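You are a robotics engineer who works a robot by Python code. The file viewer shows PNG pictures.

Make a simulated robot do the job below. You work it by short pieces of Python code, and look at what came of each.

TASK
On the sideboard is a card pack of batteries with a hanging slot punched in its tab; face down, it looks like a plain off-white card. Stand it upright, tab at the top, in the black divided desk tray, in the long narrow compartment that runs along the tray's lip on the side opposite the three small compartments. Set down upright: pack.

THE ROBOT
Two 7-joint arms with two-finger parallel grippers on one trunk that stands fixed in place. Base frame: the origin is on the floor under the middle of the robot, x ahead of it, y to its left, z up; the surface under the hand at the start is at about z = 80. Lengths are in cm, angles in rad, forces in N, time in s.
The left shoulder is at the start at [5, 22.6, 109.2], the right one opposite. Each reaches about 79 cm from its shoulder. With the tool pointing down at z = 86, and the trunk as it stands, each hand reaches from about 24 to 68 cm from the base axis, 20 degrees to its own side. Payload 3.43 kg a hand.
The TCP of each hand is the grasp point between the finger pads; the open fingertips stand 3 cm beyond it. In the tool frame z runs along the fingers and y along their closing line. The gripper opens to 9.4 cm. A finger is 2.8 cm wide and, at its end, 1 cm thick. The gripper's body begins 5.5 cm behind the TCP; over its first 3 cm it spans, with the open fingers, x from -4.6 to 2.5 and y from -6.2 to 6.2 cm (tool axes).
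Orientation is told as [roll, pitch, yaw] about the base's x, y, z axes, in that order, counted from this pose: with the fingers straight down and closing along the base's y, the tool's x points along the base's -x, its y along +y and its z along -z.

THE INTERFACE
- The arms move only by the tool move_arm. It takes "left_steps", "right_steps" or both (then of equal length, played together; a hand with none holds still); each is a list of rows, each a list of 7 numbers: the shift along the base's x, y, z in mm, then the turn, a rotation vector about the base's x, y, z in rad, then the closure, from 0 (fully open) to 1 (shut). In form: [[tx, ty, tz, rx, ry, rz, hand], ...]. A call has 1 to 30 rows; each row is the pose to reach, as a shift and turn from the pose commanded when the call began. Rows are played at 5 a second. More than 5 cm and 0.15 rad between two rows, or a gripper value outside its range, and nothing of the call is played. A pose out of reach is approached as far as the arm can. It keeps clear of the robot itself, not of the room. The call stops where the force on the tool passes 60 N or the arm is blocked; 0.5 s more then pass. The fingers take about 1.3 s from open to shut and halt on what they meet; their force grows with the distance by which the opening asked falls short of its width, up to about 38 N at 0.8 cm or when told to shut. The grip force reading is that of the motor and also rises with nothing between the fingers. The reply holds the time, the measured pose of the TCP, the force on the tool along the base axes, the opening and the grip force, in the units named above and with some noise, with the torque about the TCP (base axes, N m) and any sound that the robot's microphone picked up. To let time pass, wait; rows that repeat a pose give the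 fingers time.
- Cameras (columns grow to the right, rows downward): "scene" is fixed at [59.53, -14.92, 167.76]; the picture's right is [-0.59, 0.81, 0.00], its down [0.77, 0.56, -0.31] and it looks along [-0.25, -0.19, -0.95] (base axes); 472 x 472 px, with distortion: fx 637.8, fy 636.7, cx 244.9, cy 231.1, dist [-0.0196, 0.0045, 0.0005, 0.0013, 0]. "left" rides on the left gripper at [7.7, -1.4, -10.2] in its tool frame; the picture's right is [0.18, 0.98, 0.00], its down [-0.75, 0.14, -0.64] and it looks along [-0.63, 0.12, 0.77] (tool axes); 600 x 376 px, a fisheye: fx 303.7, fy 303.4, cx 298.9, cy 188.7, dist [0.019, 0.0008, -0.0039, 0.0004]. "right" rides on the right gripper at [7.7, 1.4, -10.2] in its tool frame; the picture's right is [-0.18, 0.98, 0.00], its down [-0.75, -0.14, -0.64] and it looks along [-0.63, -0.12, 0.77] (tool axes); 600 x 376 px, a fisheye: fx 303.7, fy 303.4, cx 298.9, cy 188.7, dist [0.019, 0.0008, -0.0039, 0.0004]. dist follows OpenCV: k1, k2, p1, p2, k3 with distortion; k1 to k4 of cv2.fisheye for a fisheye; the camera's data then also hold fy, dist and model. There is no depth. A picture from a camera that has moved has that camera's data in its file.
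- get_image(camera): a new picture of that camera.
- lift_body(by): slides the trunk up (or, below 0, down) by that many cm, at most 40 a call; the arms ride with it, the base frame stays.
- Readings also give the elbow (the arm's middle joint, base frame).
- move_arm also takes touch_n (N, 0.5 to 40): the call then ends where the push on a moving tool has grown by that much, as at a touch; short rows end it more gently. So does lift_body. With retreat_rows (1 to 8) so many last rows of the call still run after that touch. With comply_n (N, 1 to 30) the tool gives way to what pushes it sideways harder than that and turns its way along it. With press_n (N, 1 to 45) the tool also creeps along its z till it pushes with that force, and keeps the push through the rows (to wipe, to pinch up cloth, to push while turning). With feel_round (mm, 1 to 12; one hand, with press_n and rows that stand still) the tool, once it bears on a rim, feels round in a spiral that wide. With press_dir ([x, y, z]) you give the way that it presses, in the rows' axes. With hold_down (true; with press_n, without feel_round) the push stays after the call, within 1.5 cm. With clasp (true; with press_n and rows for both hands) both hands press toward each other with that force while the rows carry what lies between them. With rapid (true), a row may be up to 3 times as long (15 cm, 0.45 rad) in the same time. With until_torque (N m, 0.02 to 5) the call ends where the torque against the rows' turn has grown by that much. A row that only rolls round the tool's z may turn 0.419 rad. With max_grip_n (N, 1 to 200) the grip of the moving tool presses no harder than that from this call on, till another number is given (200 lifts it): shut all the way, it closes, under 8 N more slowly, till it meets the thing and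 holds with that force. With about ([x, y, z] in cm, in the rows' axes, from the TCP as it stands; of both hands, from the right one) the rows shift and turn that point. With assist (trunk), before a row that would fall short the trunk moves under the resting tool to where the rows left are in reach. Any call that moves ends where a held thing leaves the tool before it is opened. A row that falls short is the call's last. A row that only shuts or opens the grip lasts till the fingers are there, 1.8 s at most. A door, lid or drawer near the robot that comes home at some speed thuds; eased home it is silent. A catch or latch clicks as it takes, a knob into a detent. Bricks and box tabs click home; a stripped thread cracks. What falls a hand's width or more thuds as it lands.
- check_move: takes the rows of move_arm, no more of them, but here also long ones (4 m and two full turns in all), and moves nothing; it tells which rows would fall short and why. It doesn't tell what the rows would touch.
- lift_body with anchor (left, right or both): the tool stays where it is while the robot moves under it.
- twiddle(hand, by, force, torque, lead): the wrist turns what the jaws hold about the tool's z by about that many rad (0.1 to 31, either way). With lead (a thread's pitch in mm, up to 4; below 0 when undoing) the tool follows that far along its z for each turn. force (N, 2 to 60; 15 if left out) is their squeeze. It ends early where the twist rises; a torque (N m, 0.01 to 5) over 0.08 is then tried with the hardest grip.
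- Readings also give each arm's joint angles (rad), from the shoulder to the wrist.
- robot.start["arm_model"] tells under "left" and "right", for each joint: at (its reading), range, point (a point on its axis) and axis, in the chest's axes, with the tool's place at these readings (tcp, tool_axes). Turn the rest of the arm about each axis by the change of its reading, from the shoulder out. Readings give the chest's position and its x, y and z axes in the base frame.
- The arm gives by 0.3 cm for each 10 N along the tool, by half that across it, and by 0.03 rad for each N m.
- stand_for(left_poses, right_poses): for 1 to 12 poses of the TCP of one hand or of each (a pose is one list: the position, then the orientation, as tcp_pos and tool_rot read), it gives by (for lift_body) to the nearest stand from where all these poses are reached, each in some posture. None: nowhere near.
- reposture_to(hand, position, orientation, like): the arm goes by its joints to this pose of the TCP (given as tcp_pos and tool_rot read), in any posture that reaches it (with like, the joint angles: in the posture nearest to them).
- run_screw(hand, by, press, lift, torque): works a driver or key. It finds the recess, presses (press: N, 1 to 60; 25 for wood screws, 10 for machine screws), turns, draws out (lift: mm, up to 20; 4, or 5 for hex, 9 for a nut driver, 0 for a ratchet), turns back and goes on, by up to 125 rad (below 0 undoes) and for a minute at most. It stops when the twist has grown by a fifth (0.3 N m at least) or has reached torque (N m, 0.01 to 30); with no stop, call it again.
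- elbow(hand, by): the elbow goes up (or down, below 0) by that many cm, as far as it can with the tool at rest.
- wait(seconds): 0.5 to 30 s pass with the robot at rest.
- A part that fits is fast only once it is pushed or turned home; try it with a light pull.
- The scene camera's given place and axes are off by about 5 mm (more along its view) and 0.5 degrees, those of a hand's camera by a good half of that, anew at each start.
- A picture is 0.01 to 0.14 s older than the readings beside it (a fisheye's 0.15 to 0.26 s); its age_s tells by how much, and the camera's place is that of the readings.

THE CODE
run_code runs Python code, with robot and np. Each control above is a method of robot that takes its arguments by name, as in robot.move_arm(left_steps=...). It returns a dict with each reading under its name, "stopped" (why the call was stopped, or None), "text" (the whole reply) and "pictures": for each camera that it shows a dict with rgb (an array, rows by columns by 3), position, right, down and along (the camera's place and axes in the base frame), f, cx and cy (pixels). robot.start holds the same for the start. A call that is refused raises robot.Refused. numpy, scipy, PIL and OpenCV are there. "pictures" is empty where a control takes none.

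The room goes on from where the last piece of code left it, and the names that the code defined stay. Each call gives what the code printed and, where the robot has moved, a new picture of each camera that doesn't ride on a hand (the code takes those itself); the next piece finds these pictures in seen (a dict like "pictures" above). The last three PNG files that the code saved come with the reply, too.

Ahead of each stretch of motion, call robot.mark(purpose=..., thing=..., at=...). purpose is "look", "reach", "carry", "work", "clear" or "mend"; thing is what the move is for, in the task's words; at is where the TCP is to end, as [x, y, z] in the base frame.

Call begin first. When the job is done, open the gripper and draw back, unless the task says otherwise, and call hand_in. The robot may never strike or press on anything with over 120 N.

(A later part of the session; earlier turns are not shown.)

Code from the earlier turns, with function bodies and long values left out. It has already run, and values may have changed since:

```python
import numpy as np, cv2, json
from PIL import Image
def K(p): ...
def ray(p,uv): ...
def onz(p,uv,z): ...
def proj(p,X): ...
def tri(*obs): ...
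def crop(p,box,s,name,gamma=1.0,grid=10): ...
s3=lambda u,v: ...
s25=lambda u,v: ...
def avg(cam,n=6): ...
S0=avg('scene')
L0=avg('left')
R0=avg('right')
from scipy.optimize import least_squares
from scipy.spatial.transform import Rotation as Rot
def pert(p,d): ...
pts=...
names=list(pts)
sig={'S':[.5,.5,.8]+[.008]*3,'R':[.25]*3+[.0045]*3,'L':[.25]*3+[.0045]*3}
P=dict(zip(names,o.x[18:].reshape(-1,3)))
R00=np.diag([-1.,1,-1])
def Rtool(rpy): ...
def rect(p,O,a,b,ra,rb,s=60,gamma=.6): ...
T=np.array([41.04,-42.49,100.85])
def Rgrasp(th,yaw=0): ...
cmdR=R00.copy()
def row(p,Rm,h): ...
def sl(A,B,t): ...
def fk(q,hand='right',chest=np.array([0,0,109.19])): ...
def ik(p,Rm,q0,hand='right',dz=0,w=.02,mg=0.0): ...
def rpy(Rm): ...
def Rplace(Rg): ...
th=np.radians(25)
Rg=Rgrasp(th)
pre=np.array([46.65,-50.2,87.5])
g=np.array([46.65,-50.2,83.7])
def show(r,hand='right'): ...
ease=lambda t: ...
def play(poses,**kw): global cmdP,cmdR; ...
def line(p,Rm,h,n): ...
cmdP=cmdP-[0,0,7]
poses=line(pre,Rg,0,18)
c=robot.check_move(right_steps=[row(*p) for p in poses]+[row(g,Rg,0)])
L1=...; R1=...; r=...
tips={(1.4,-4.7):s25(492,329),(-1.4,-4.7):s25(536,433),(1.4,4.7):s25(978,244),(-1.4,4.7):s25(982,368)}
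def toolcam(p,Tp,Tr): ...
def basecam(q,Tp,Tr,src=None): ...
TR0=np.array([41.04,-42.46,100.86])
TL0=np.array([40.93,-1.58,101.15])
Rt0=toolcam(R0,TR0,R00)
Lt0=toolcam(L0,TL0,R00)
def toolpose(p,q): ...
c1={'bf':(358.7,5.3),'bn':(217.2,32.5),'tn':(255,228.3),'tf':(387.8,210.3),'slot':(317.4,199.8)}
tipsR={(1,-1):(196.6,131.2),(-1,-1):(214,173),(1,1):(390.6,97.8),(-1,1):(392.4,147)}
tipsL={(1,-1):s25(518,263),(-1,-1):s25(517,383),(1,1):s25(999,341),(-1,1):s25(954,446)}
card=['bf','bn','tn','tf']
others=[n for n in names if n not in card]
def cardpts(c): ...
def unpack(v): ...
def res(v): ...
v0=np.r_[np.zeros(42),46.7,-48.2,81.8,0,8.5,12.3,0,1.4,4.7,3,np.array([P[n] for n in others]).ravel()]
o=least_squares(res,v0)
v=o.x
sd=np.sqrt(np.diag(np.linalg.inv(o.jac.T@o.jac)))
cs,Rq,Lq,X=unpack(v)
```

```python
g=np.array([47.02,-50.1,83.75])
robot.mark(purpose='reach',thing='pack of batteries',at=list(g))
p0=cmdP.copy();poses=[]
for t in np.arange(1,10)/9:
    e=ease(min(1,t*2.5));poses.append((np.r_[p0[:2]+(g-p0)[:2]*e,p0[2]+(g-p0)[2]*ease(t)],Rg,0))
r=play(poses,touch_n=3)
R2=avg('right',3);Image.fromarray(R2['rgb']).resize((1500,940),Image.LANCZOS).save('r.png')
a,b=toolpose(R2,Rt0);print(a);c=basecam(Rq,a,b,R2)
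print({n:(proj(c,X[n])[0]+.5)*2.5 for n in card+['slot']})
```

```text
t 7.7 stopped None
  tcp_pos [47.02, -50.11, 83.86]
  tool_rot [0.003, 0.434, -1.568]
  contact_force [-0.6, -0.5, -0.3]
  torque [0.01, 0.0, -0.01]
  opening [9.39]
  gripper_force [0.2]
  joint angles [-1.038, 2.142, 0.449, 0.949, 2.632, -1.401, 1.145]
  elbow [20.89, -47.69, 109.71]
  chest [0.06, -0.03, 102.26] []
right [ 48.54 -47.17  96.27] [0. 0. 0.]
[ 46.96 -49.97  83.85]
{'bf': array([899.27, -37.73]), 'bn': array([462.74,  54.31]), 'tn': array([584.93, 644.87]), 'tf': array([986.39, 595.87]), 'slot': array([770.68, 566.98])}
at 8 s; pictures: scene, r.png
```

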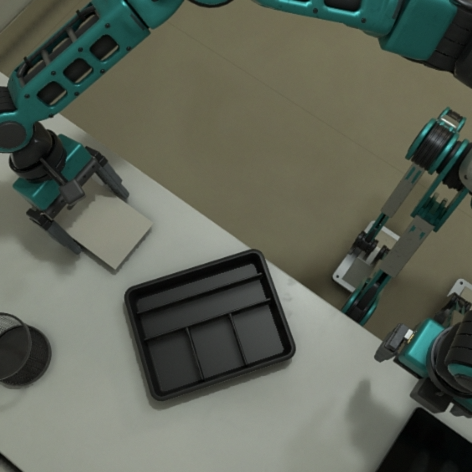

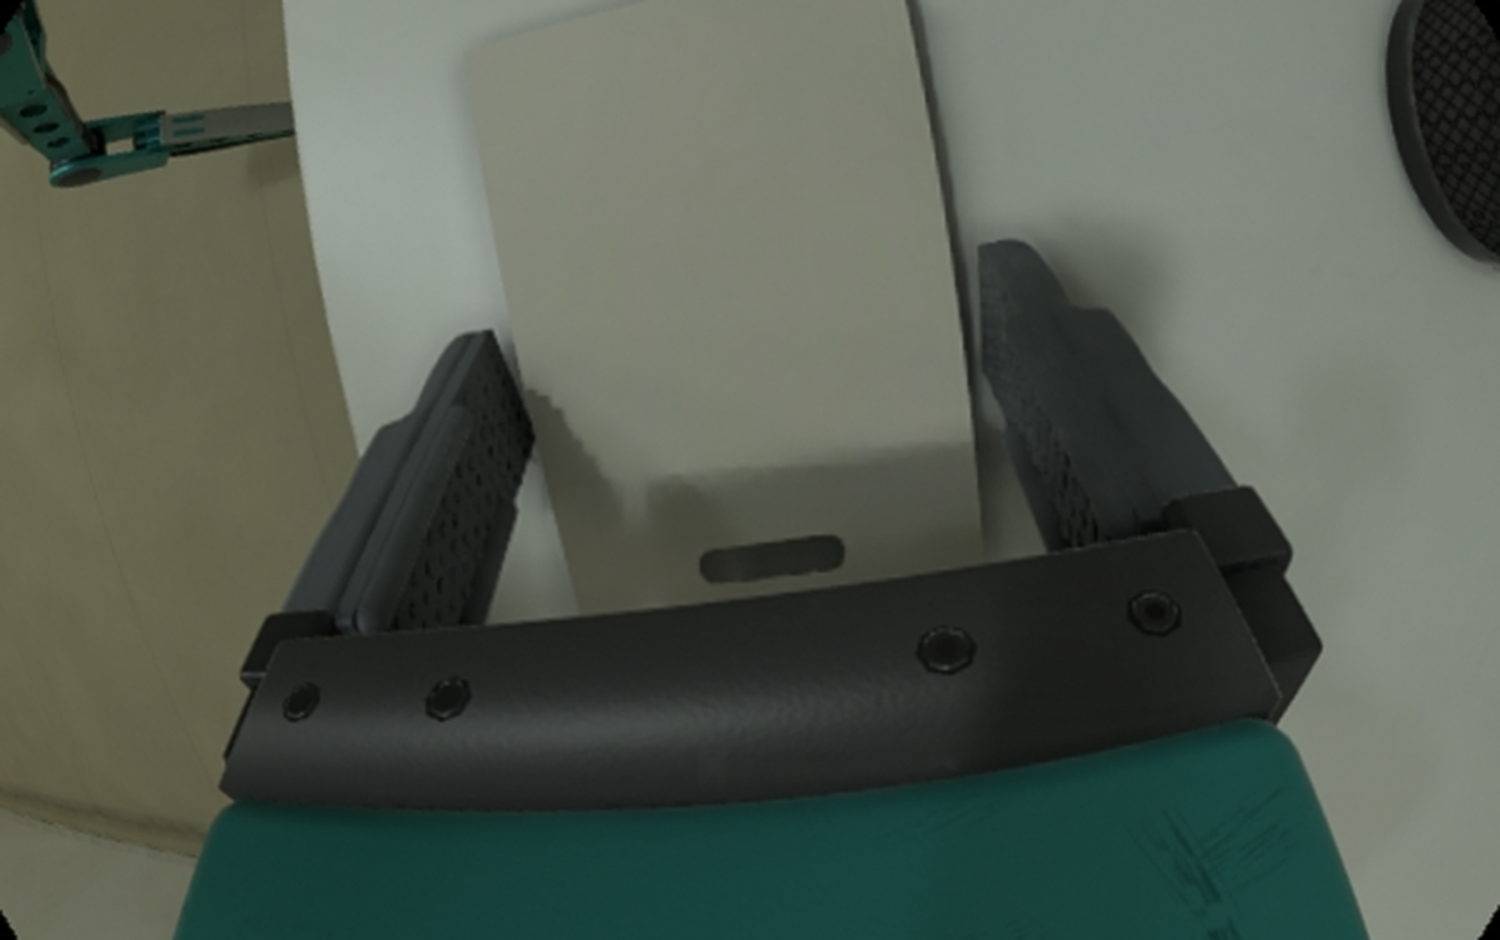

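```python
r=play([(g,Rg,1)],max_grip_n=16)
R3=avg('right',3);Image.fromarray(R3['rgb']).resize((1500,940),Image.LANCZOS).save('r.png')
```

```text
t 8.8 stopped None
  tcp_pos [47.03, -50.12, 83.86]
  tool_rot [0.002, 0.436, -1.569]
  contact_force [-0.1, 0.1, -1.0]
  torque [-0.03, 0.0, -0.04]
  opening [8.44]
  gripper_force [14.7]
  joint angles [-1.038, 2.142, 0.449, 0.949, 2.632, -1.401, 1.145]
  elbow [20.89, -47.69, 109.71]
  chest [0.06, -0.03, 102.26] []
right [ 48.54 -47.18  96.27] [0. 0. 0.]
at 9 s; pictures: scene, r.png
```

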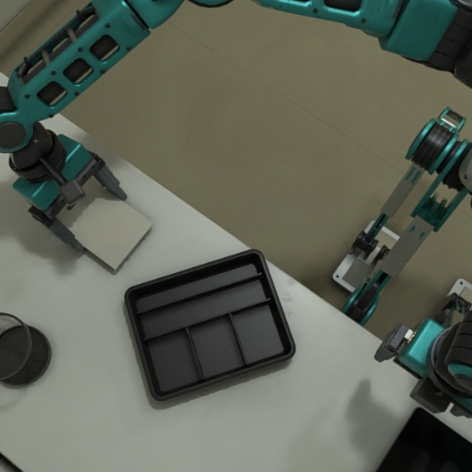

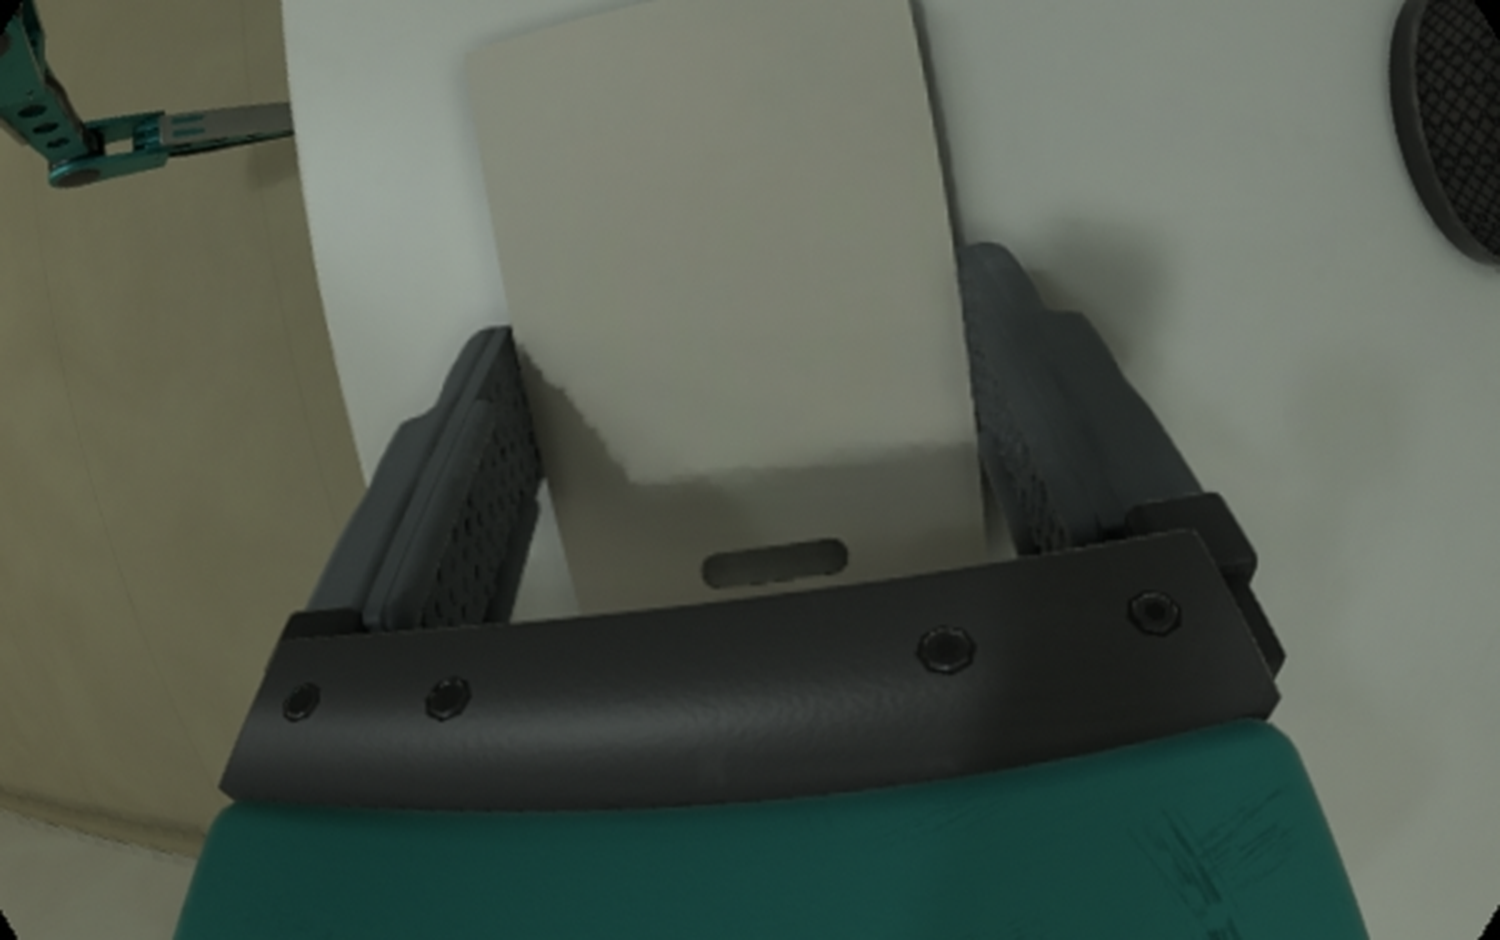

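```python
u=(X['d1f']-X['d1n'])+(X['d2f']-X['d2n']);u[2]=0;u/=np.linalg.norm(u);nrm=np.array([-u[1],u[0],0]);mid=(X['d1f']+X['d1n'])/2
ang=np.arctan2(u[1],u[0]);Rp=Rplace(Rg);print(np.degrees(ang),mid)
box=np.array([[a,b,c] for a in(-4.25,4.25) for b in(8,-4.4) for c in(-1.7,-3.7)])@Rg   # pack in tool frame
hov=np.r_[(mid-4.05*nrm)[:2],93.0]
up=g+[0,0.6,6]
def trap(t,a=.22):
    v=1/(1-a)
    return v*t*t/(2*a) if t<a else (1-v*(1-t)**2/(2*a) if t>1-a else v*(t-a/2))
def carry(p0,A,n=26):
    out=[]
    for t in np.arange(1,n+1)/n:
        s=trap(t);out.append((p0+(hov-p0)*s+[0,0,3.3*np.sin(np.pi*s)],sl(A,Rp,s),1))
    return out
cp=carry(up,Rg)
for p,M,_ in cp[::2]:
    B=p+box@M.T;print(p,'low',B[B[:,2].argmin()],'cam',p+M@[7.7,1.4,-10.2])
print(robot.check_move(right_steps=[row(up,Rg,1)]+[row(*p) for p in cp]+[row(hov-[0,0,5],Rp,1)])['text'])
robot.mark(purpose='carry',thing='pack of batteries',at=list(hov))
r=play(line(up,Rg,1,6))
R4=avg('right',3);Image.fromarray(R4['rgb']).resize((1500,940),Image.LANCZOS).save('r.png')
```

```text
-35.343129362966195 [ 46.91 -30.43  82.84]
[ 47.01 -49.43  89.81] low [ 42.73 -41.48  86.05] cam [ 48.29 -46.72 102.31]
[ 46.92 -48.89  90.28] low [ 42.4  -41.3   86.08] cam [ 47.21 -45.87 102.77]
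[ 46.76 -47.8   91.2 ] low [ 41.9  -41.01  86.09] cam [ 45.03 -44.37 103.46]
[ 46.52 -46.28  92.39] low [ 41.58 -40.71  86.04] cam [ 42.   -42.73 103.89]
[ 46.28 -44.73  93.42] low [ 41.71 -40.44  85.9 ] cam [ 39.13 -41.61 103.64]
[ 46.04 -43.17  94.2 ] low [ 42.27 -40.13  85.69] cam [ 36.66 -41.03 102.73]
[ 45.8  -41.62  94.67] low [ 43.22 -39.69  85.43] cam [ 34.76 -40.92 101.24]
[ 45.55 -40.06  94.84] low [ 44.46 -39.03  85.17] cam [ 33.54 -41.18  99.27]
[ 45.31 -38.5   94.7 ] low [ 45.88 -38.1   84.94] cam [ 33.07 -41.67  97.02]
[ 45.07 -36.95  94.31] low [ 47.38 -36.85  84.8 ] cam [ 33.37 -42.26  94.66]
[ 44.83 -35.43  93.75] low [ 48.79 -35.29  84.8 ] cam [ 34.36 -42.78  92.45]
[ 44.67 -34.34  93.28] low [ 49.71 -33.98  84.9 ] cam [ 35.46 -43.03  91.04]
[ 44.58 -33.8   93.03] low [ 50.13 -33.26  84.99] cam [ 36.11 -43.11  90.41]
every row is in reach
t 10.4 stopped None
  tcp_pos [47.11, -49.58, 89.75]
  tool_rot [0.002, 0.436, -1.569]
  contact_force [0.7, -0.6, -1.2]
  torque [-0.05, -0.05, -0.01]
  opening [8.44]
  gripper_force [14.7]
  joint angles [-0.892, 2.154, 0.438, 0.962, 2.595, -1.51, 1.218]
  elbow [19.71, -47.33, 111.84]
  chest [0.06, -0.03, 102.26] []
right [ 48.45 -46.65 102.24] [0. 0. 0.]
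at 10 s; pictures: scene, r.png
```

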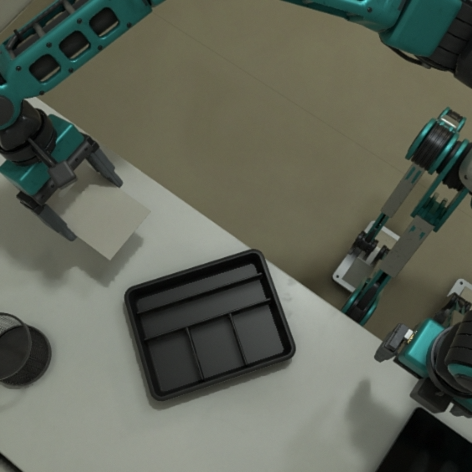

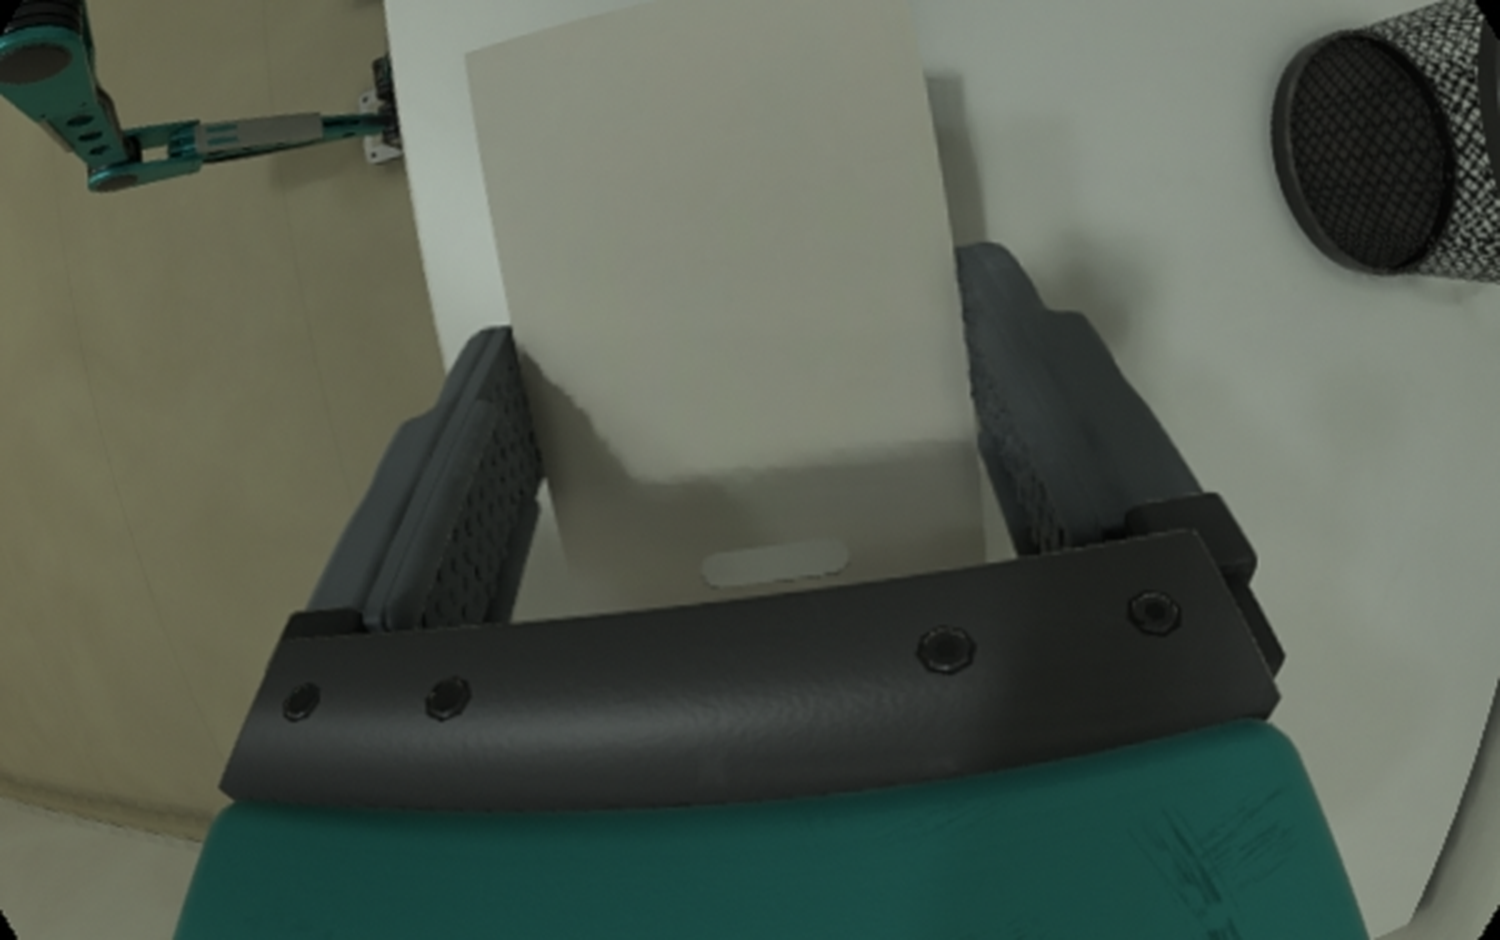

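```python
r=play(carry(cmdP.copy(),Rg));print(rpy(Rp),hov)
R5=avg('right',4);L5=avg('left',6);S5=avg('scene',6)
Image.fromarray(R5['rgb']).resize((1500,940),Image.LANCZOS).save('r.png')
crop(L5,(0,20,160,235),6,'l.png',.6)
crop(S5,(110,200,310,380),7,'s.png',.6)
```

```text
t 15.9 stopped None
  tcp_pos [44.59, -33.74, 92.96]
  tool_rot [0.004, -1.131, 0.951]
  contact_force [-0.3, -0.2, -0.9]
  torque [-0.02, 0.01, 0.01]
  opening [8.44]
  gripper_force [14.7]
  joint angles [-0.033, 1.25, 0.26, 1.859, 2.117, -1.04, -0.862]
  elbow [6.51, -51.5, 92.81]
  chest [0.07, -0.04, 102.26] []
[-0.   -1.13  0.95] [ 44.57 -33.73  93.  ]
right [ 36.16 -42.99  90.4 ] [0. 0. 0.]
left [ 33.13  -3.18 104.21] [0. 0. 0.]
scene [ 59.53 -14.92 167.76] [0. 0. 0.]
at 16 s; pictures: scene, r.png, l.png, s.png
```

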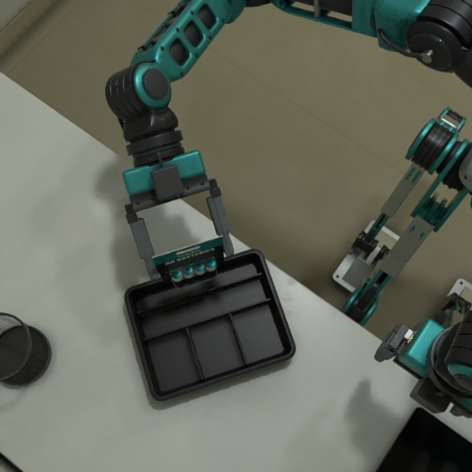

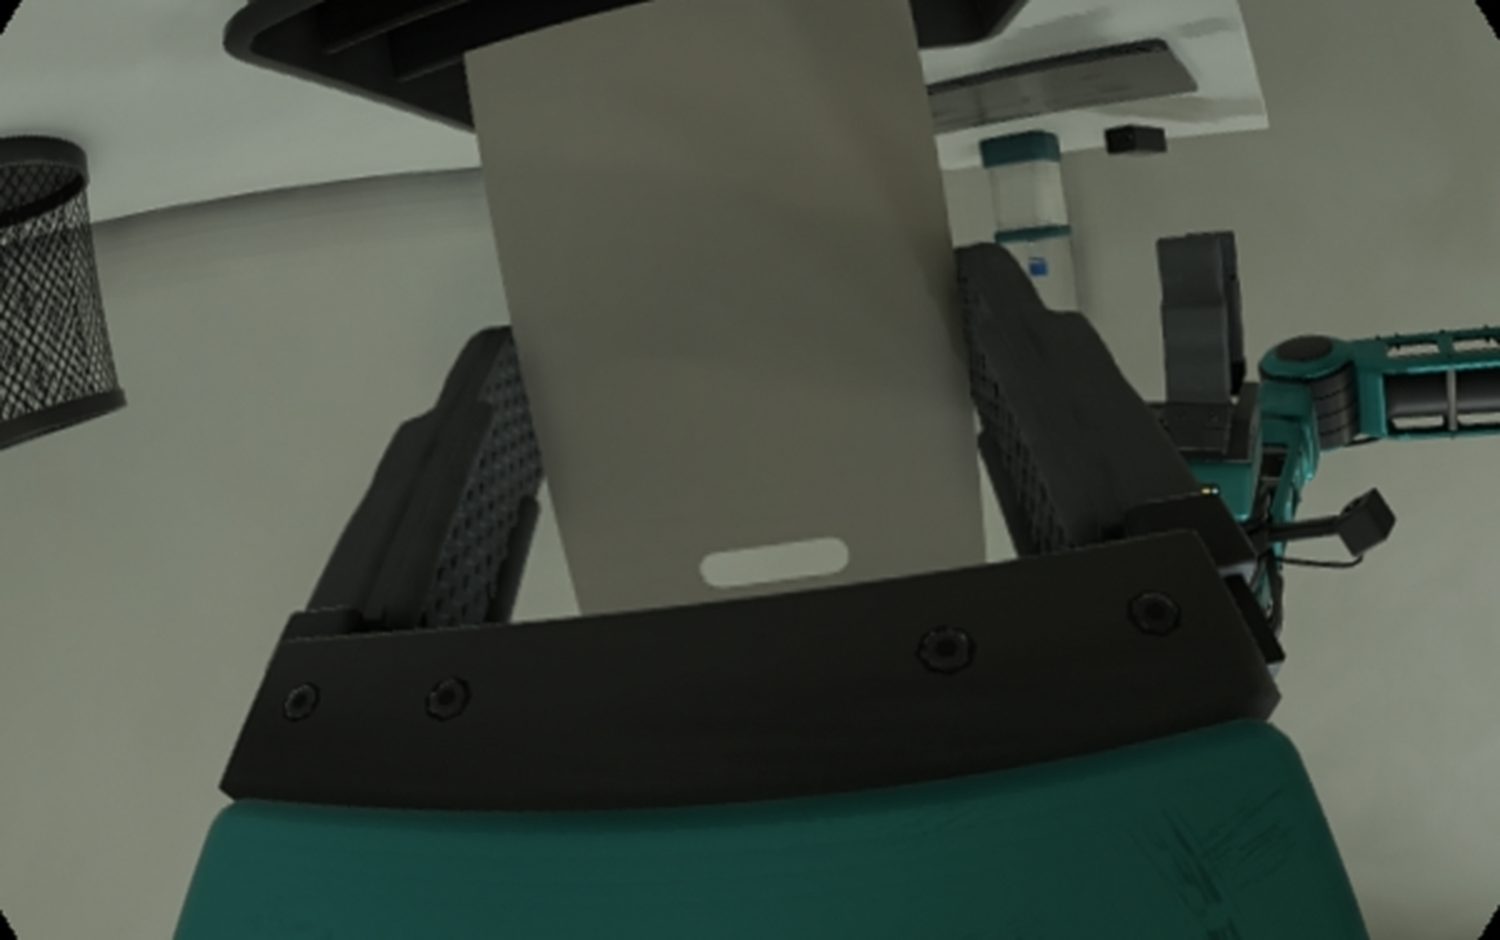

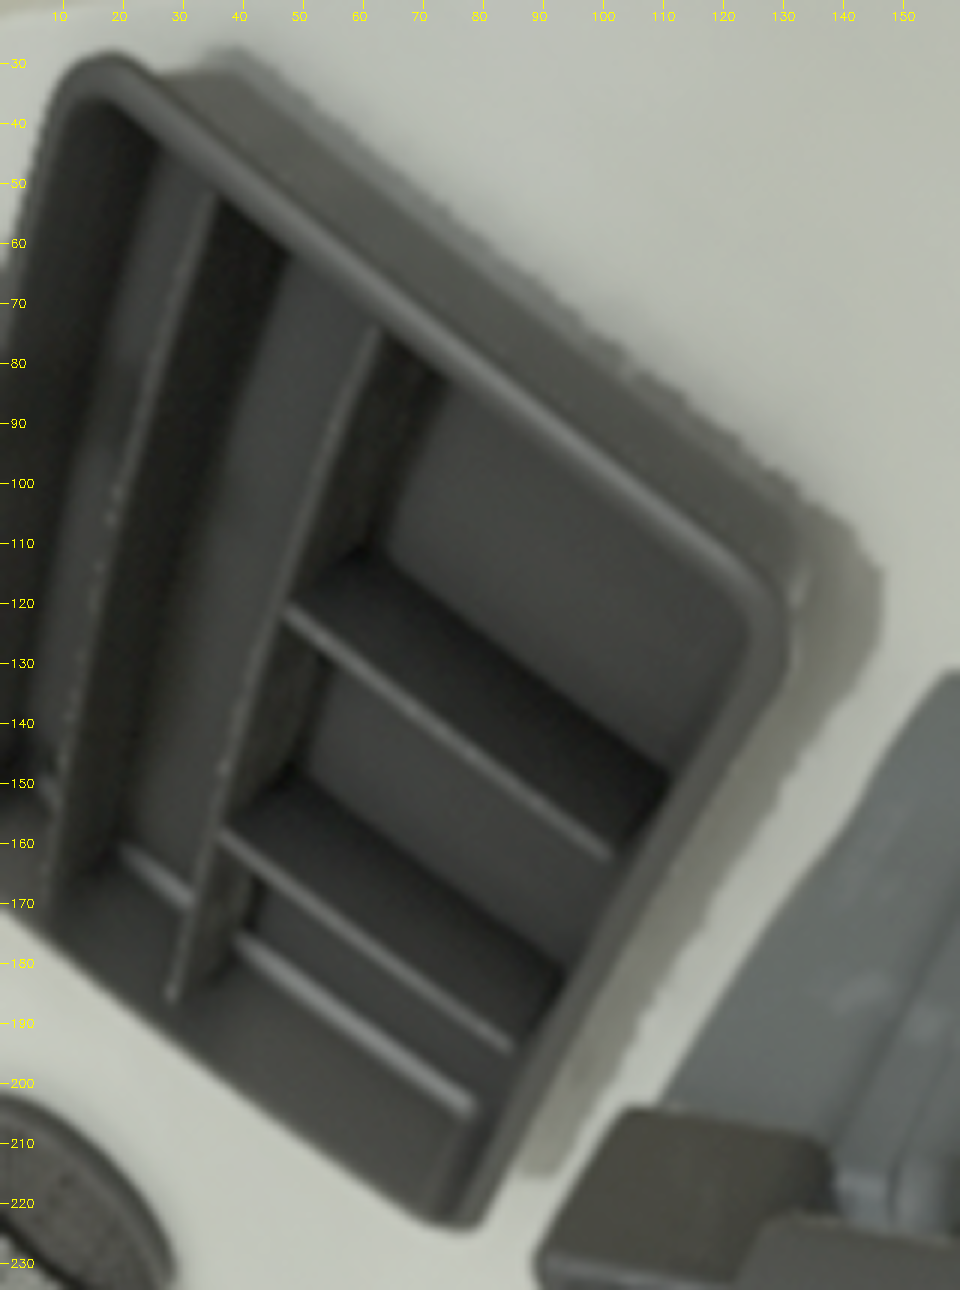

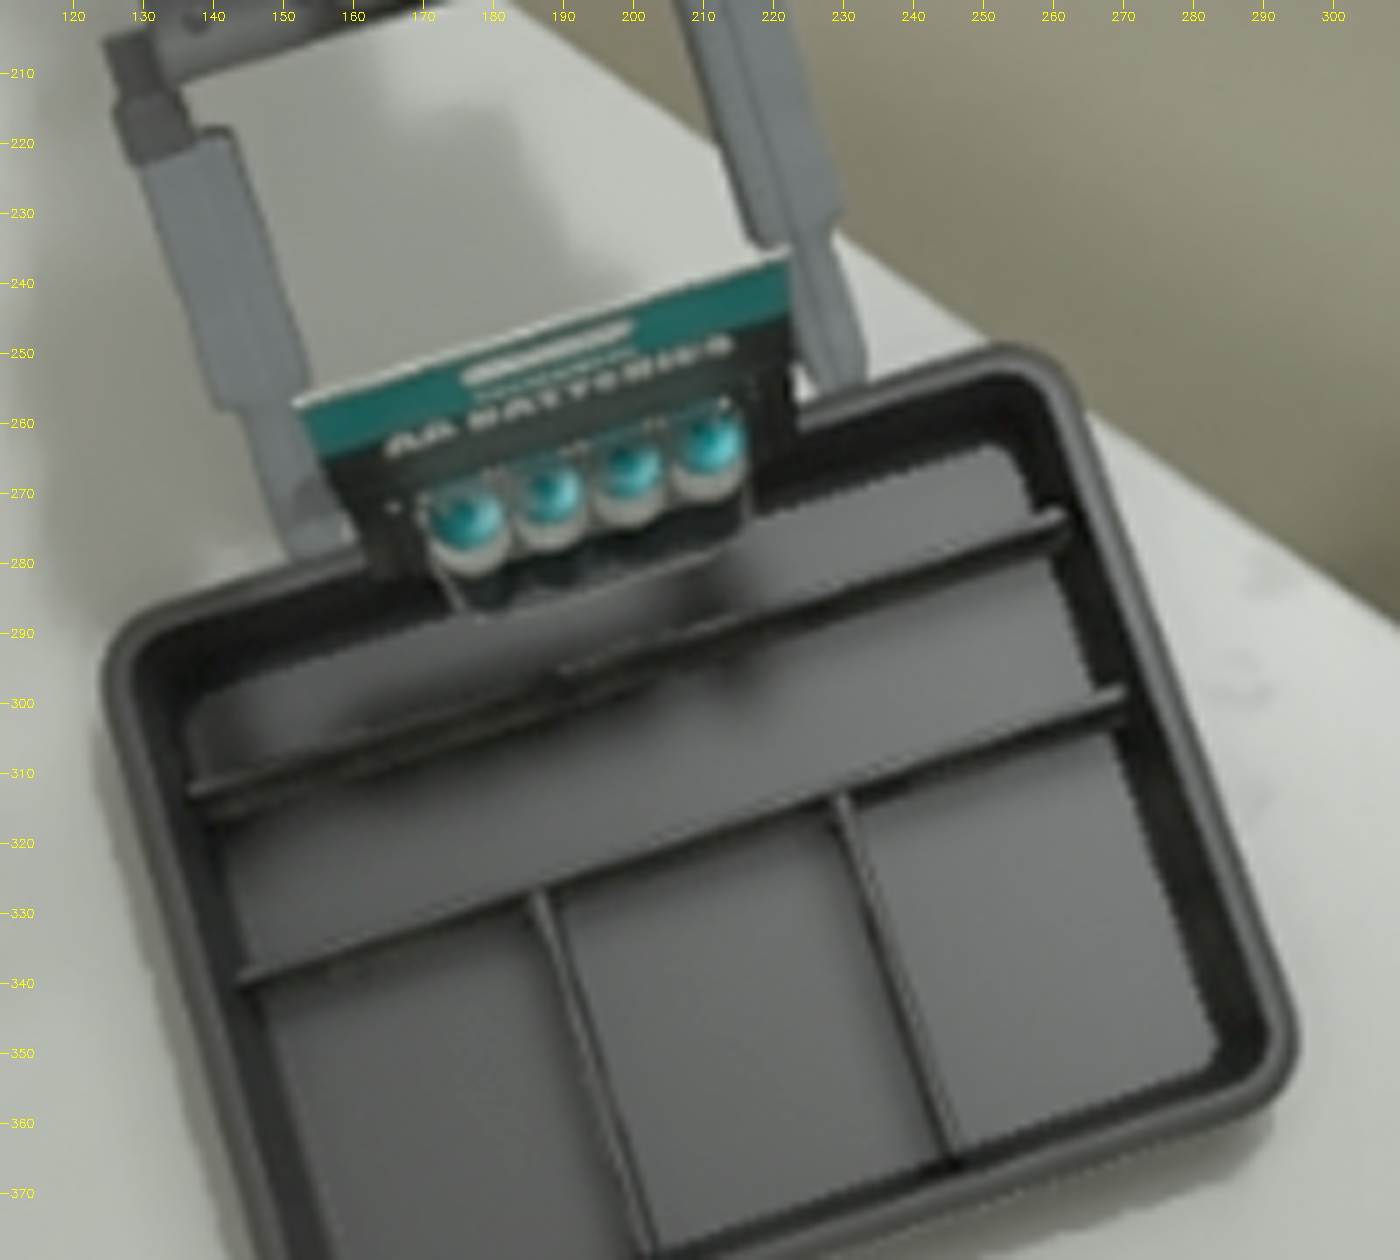

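```python
Sc5=pert(S5,v[:6]);O=np.r_[mid[:2],0]
loc=lambda x:np.array([(x-O)@u,(x-O)@nrm,x[2]])
for uv,z in(((151.8,258.2),97.35),((222,236.6),97.35),((163,282.5),85),((196,283.6),85.5),((196,283.6),86.2),((177,281.6),91),((176,274),91.3)): print(uv,loc(onz(Sc5,uv,z)))
a,b=toolpose(R5,Rt0);c5=basecam(Rq,a,b,R5);print('tcp',loc(a))
for n in('d1f','d2f'): print(n,proj(c5,X[n]))
print('card corner',proj(c5,a+Rp@Rg.T@(X['bn']-[46.92,-49.99,83.83])))
crop(R5,(70,0,230,70),8,'a.png',.45)
ims=[rect(Sc5,np.r_[mid[:2],z],nrm,u,(-5,2),(-7,7),60,.5) for z in(80.35,82.8,85.9)]
Image.fromarray(np.hstack(ims)).save('b.png')
# blister's lower end as seen at the start
for uv in((5.5,95),(3,80),(5.5,101)):
    print([onz(cs['L'],uv,z) for z in(80.2,80.5)])
```

```text
(151.8, 258.2) [ 4.16 -2.13 97.35]
(222, 236.6) [-4.23 -2.09 97.35]
(163, 282.5) [ 4.26 -2.32 85.  ]
(196, 283.6) [ 0.15 -0.69 85.5 ]
(196, 283.6) [ 0.16 -0.51 86.2 ]
(177, 281.6) [ 2.34 -0.28 91.  ]
(176, 274) [ 2.18 -1.16 91.3 ]
tcp [ 0.08 -4.04 93.18]
d1f [[131.23  20.53]]
d2f [[158.68  30.58]]
card corner [[184.86  20.9 ]]
[array([ 48.87, -43.43,  80.2 ]), array([ 48.72, -43.04,  80.5 ])]
[array([ 46.46, -43.15,  80.2 ]), array([ 46.33, -42.77,  80.5 ])]
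[array([ 49.87, -43.83,  80.2 ]), array([ 49.71, -43.44,  80.5 ])]
at 16 s; pictures: a.png, b.png
```

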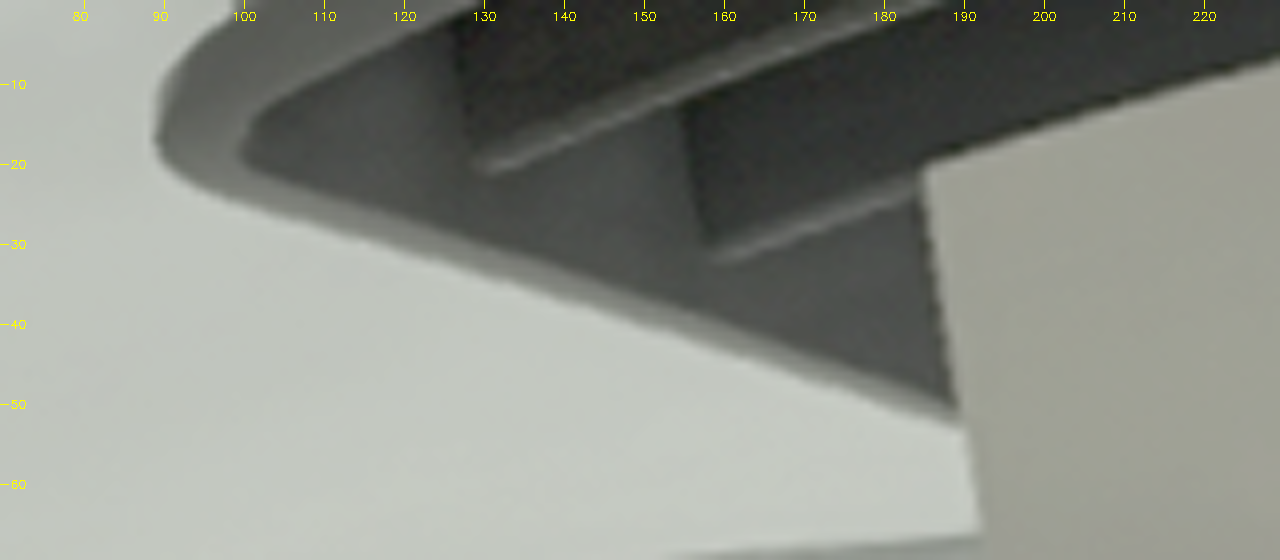

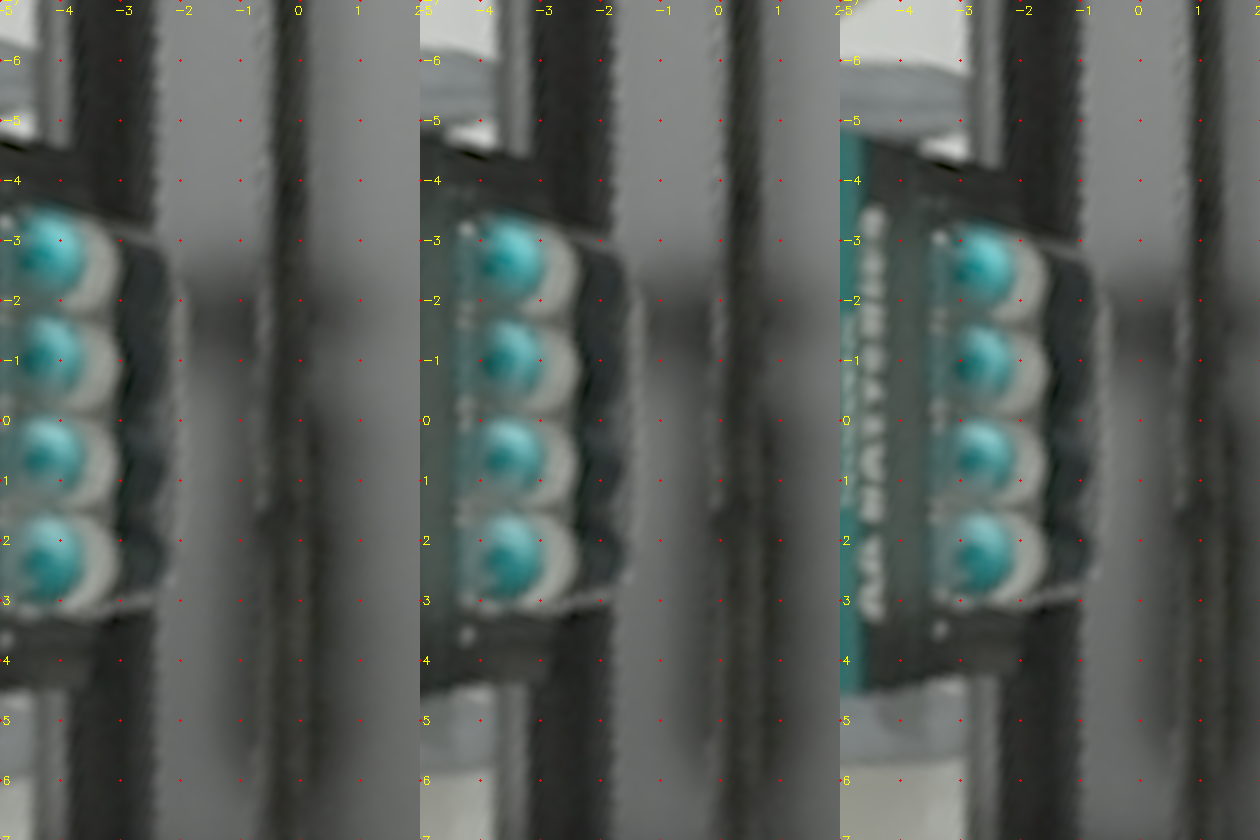

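```python
pl=np.r_[(mid-3.85*nrm)[:2],88.3]
robot.mark(purpose='carry',thing='pack of batteries',at=list(pl))
r=play(line(np.r_[(mid-3.97*nrm)[:2],89.1],Rp,1,9),touch_n=2.5)
S6=avg('scene',6);L6=avg('left',6);R6=avg('right',4)
Sc6=pert(S6,v[:6])
Image.fromarray(np.hstack([rect(c,np.r_[mid[:2],82.8],nrm,u,(-6,2),(-7,7),70,.5) for c in(Sc6,cs['S'])])).save('b.png')
crop(L6,(0,20,110,190),8,'l.png',.5)
Image.fromarray(R6['rgb']).resize((1500,940),Image.LANCZOS).save('r.png')
```

```text
t 18.2 stopped None
  tcp_pos [44.61, -33.68, 89.11]
  tool_rot [0.004, -1.131, 0.951]
  contact_force [-0.8, -0.4, -0.7]
  torque [0.0, 0.04, 0.02]
  opening [8.44]
  gripper_force [14.2]
  joint angles [-0.086, 1.192, 0.23, 1.85, 2.084, -1.009, -0.935]
  elbow [6.02, -51.07, 91.0]
  chest [0.07, -0.04, 102.19] []
scene [ 59.53 -14.92 167.76] [0. 0. 0.]
left [ 33.13  -3.19 104.21] [0. 0. 0.]
right [ 36.32 -42.91  86.42] [0. 0. 0.]
at 18 s; pictures: scene, b.png, l.png, r.png
```

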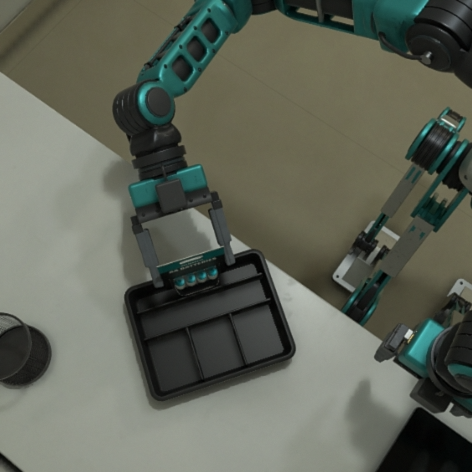

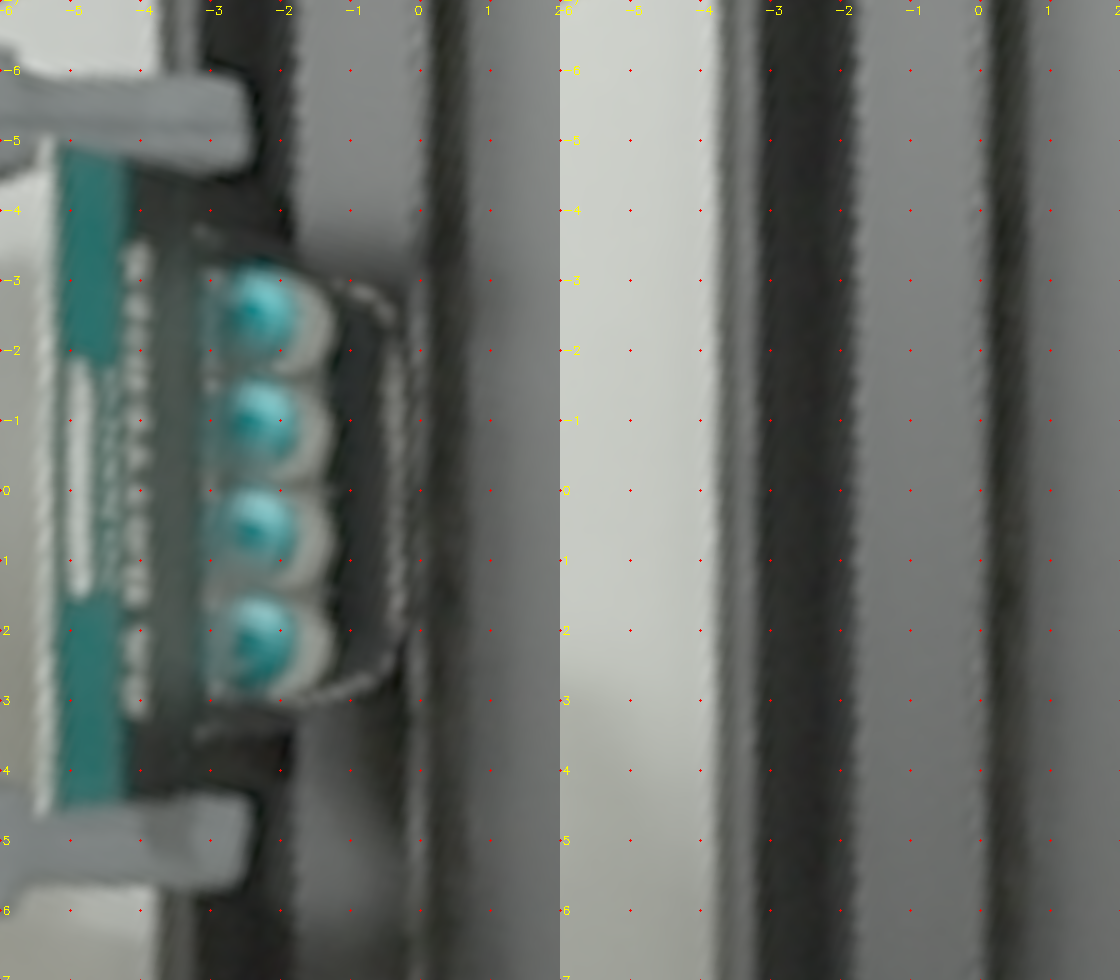

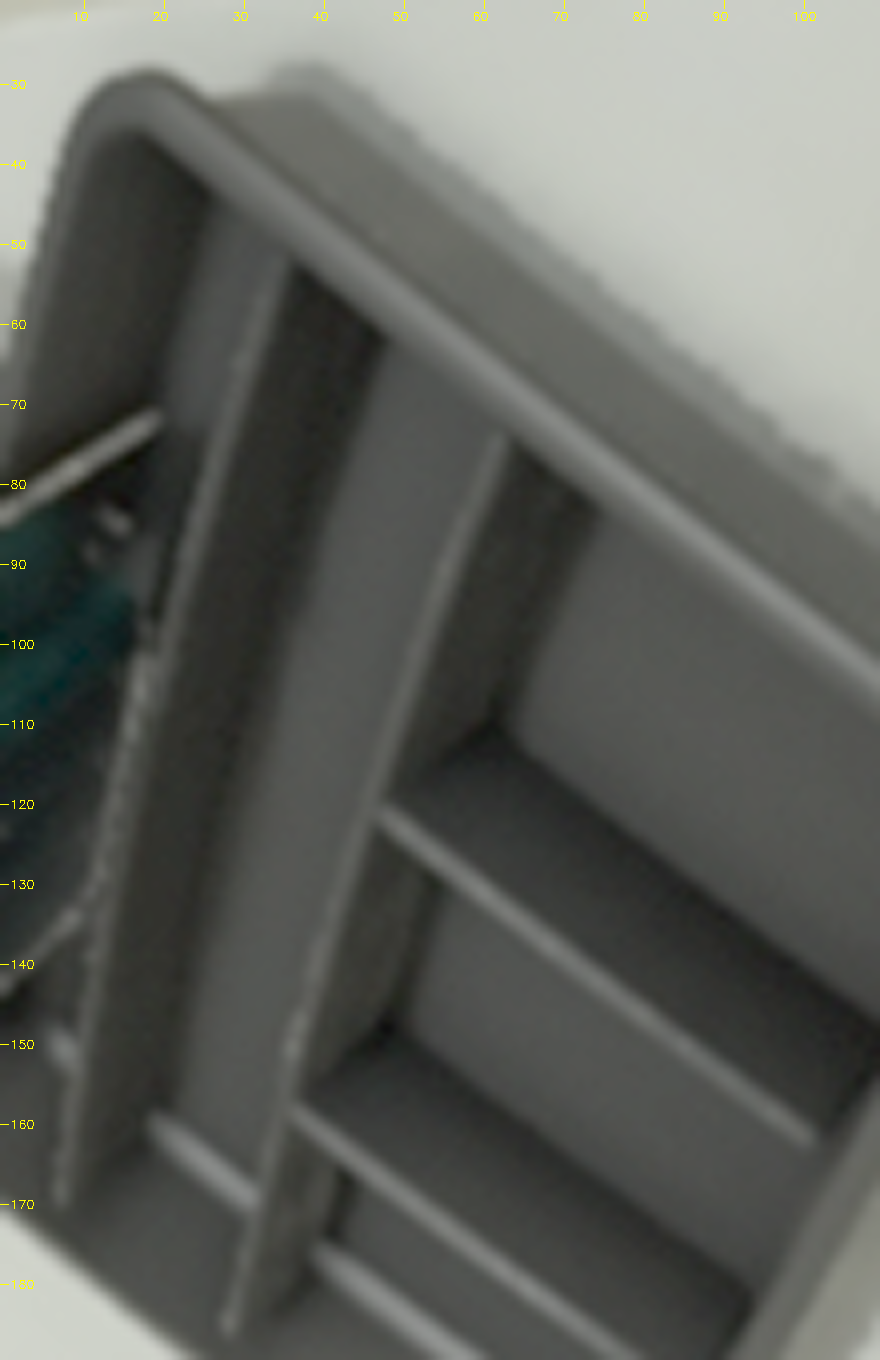

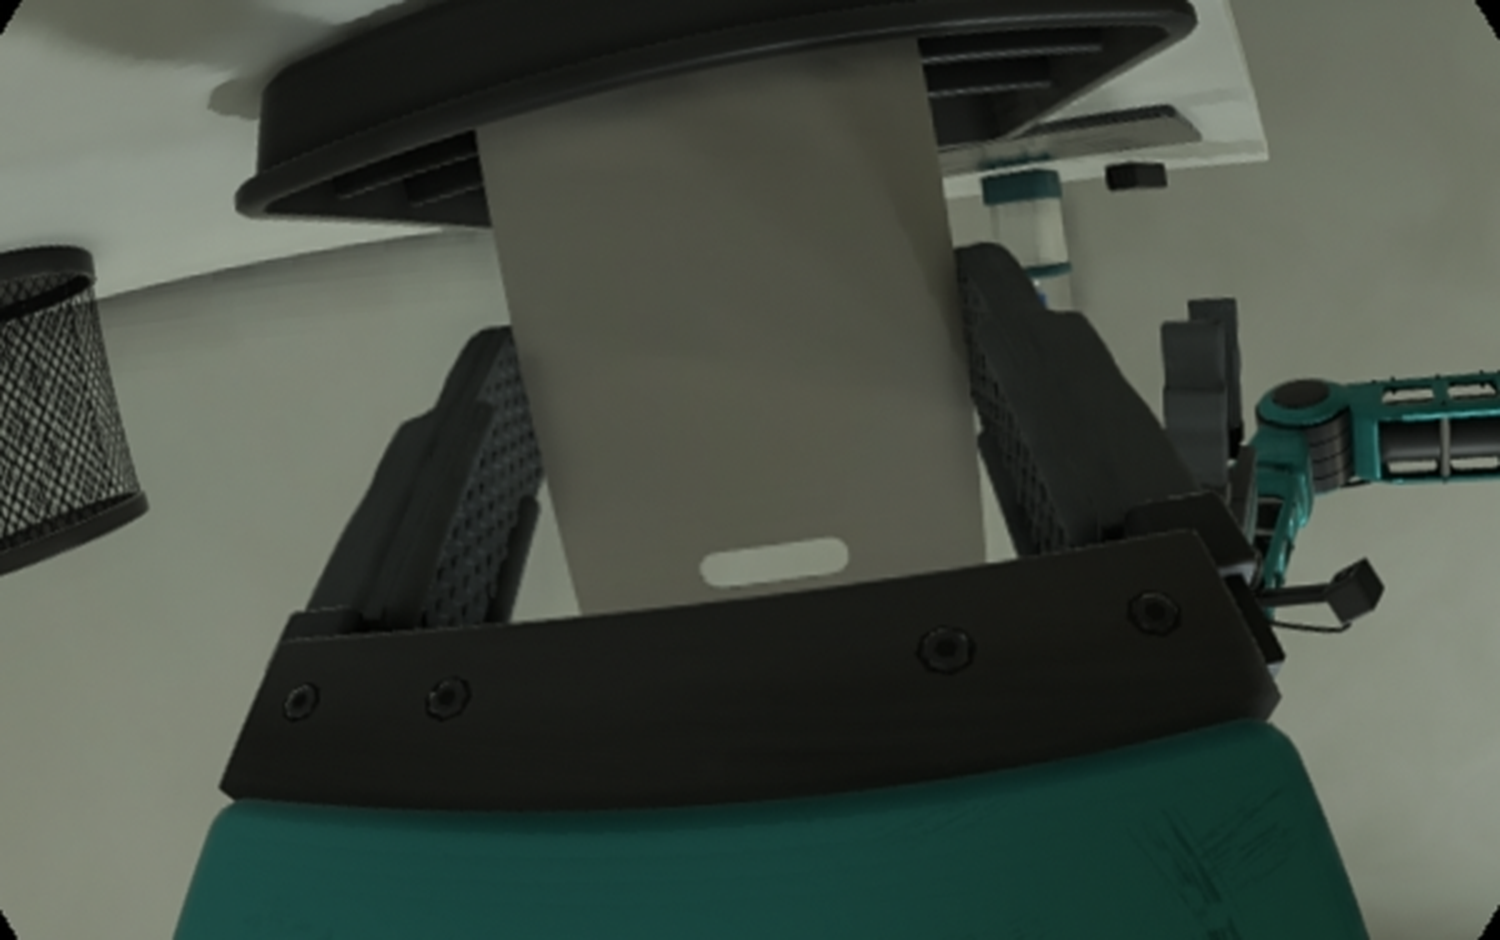

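```python
poses=[]
for i,z in enumerate(np.arange(88.95,87.75,-.13)):
    poses.append((np.r_[(mid+(-3.97+.18*min(1,(i+1)/3))*nrm)[:2],z],Rp,1))
r=play(poses,touch_n=2.0);print(loc(np.array(r['right_tcp_pos'])))
S7=avg('scene',6);L7=avg('left',6);R7=avg('right',4)
Sc7=pert(S7,v[:6])
Image.fromarray(np.hstack([rect(c,np.r_[mid[:2],82.8],nrm,u,(-6,2),(-7,7),70,.5) for c in(Sc7,cs['S'])])).save('b.png')
crop(L7,(0,20,110,190),8,'l.png',.5)
Image.fromarray(R7['rgb']).resize((1500,940),Image.LANCZOS).save('r.png')
```

```text
t 20.2 stopped stopped in row 7 (right hand): the force on the tool changed by as much as was asked; the commanded pose now lies on the row's line, as far along as the tool got
  tcp_pos [44.7, -33.47, 88.57]
  tool_rot [0.002, -1.134, 0.953]
  contact_force [0.7, -0.3, 1.2]
  torque [0.01, -0.01, -0.05]
  opening [8.44]
  gripper_force [15.0]
  joint angles [-0.077, 1.18, 0.213, 1.845, 2.075, -1.002, -0.946]
  elbow [6.0, -50.9, 90.74]
  chest [0.06, -0.03, 102.19] []
[-0.04 -3.76 88.57]
scene [ 59.53 -14.92 167.76] [0. 0. 0.]
left [ 33.12  -3.17 104.21] [0. 0. 0.]
right [ 36.32 -42.73  85.84] [0. 0. 0.]
at 20 s; pictures: scene, b.png, l.png, r.png
```

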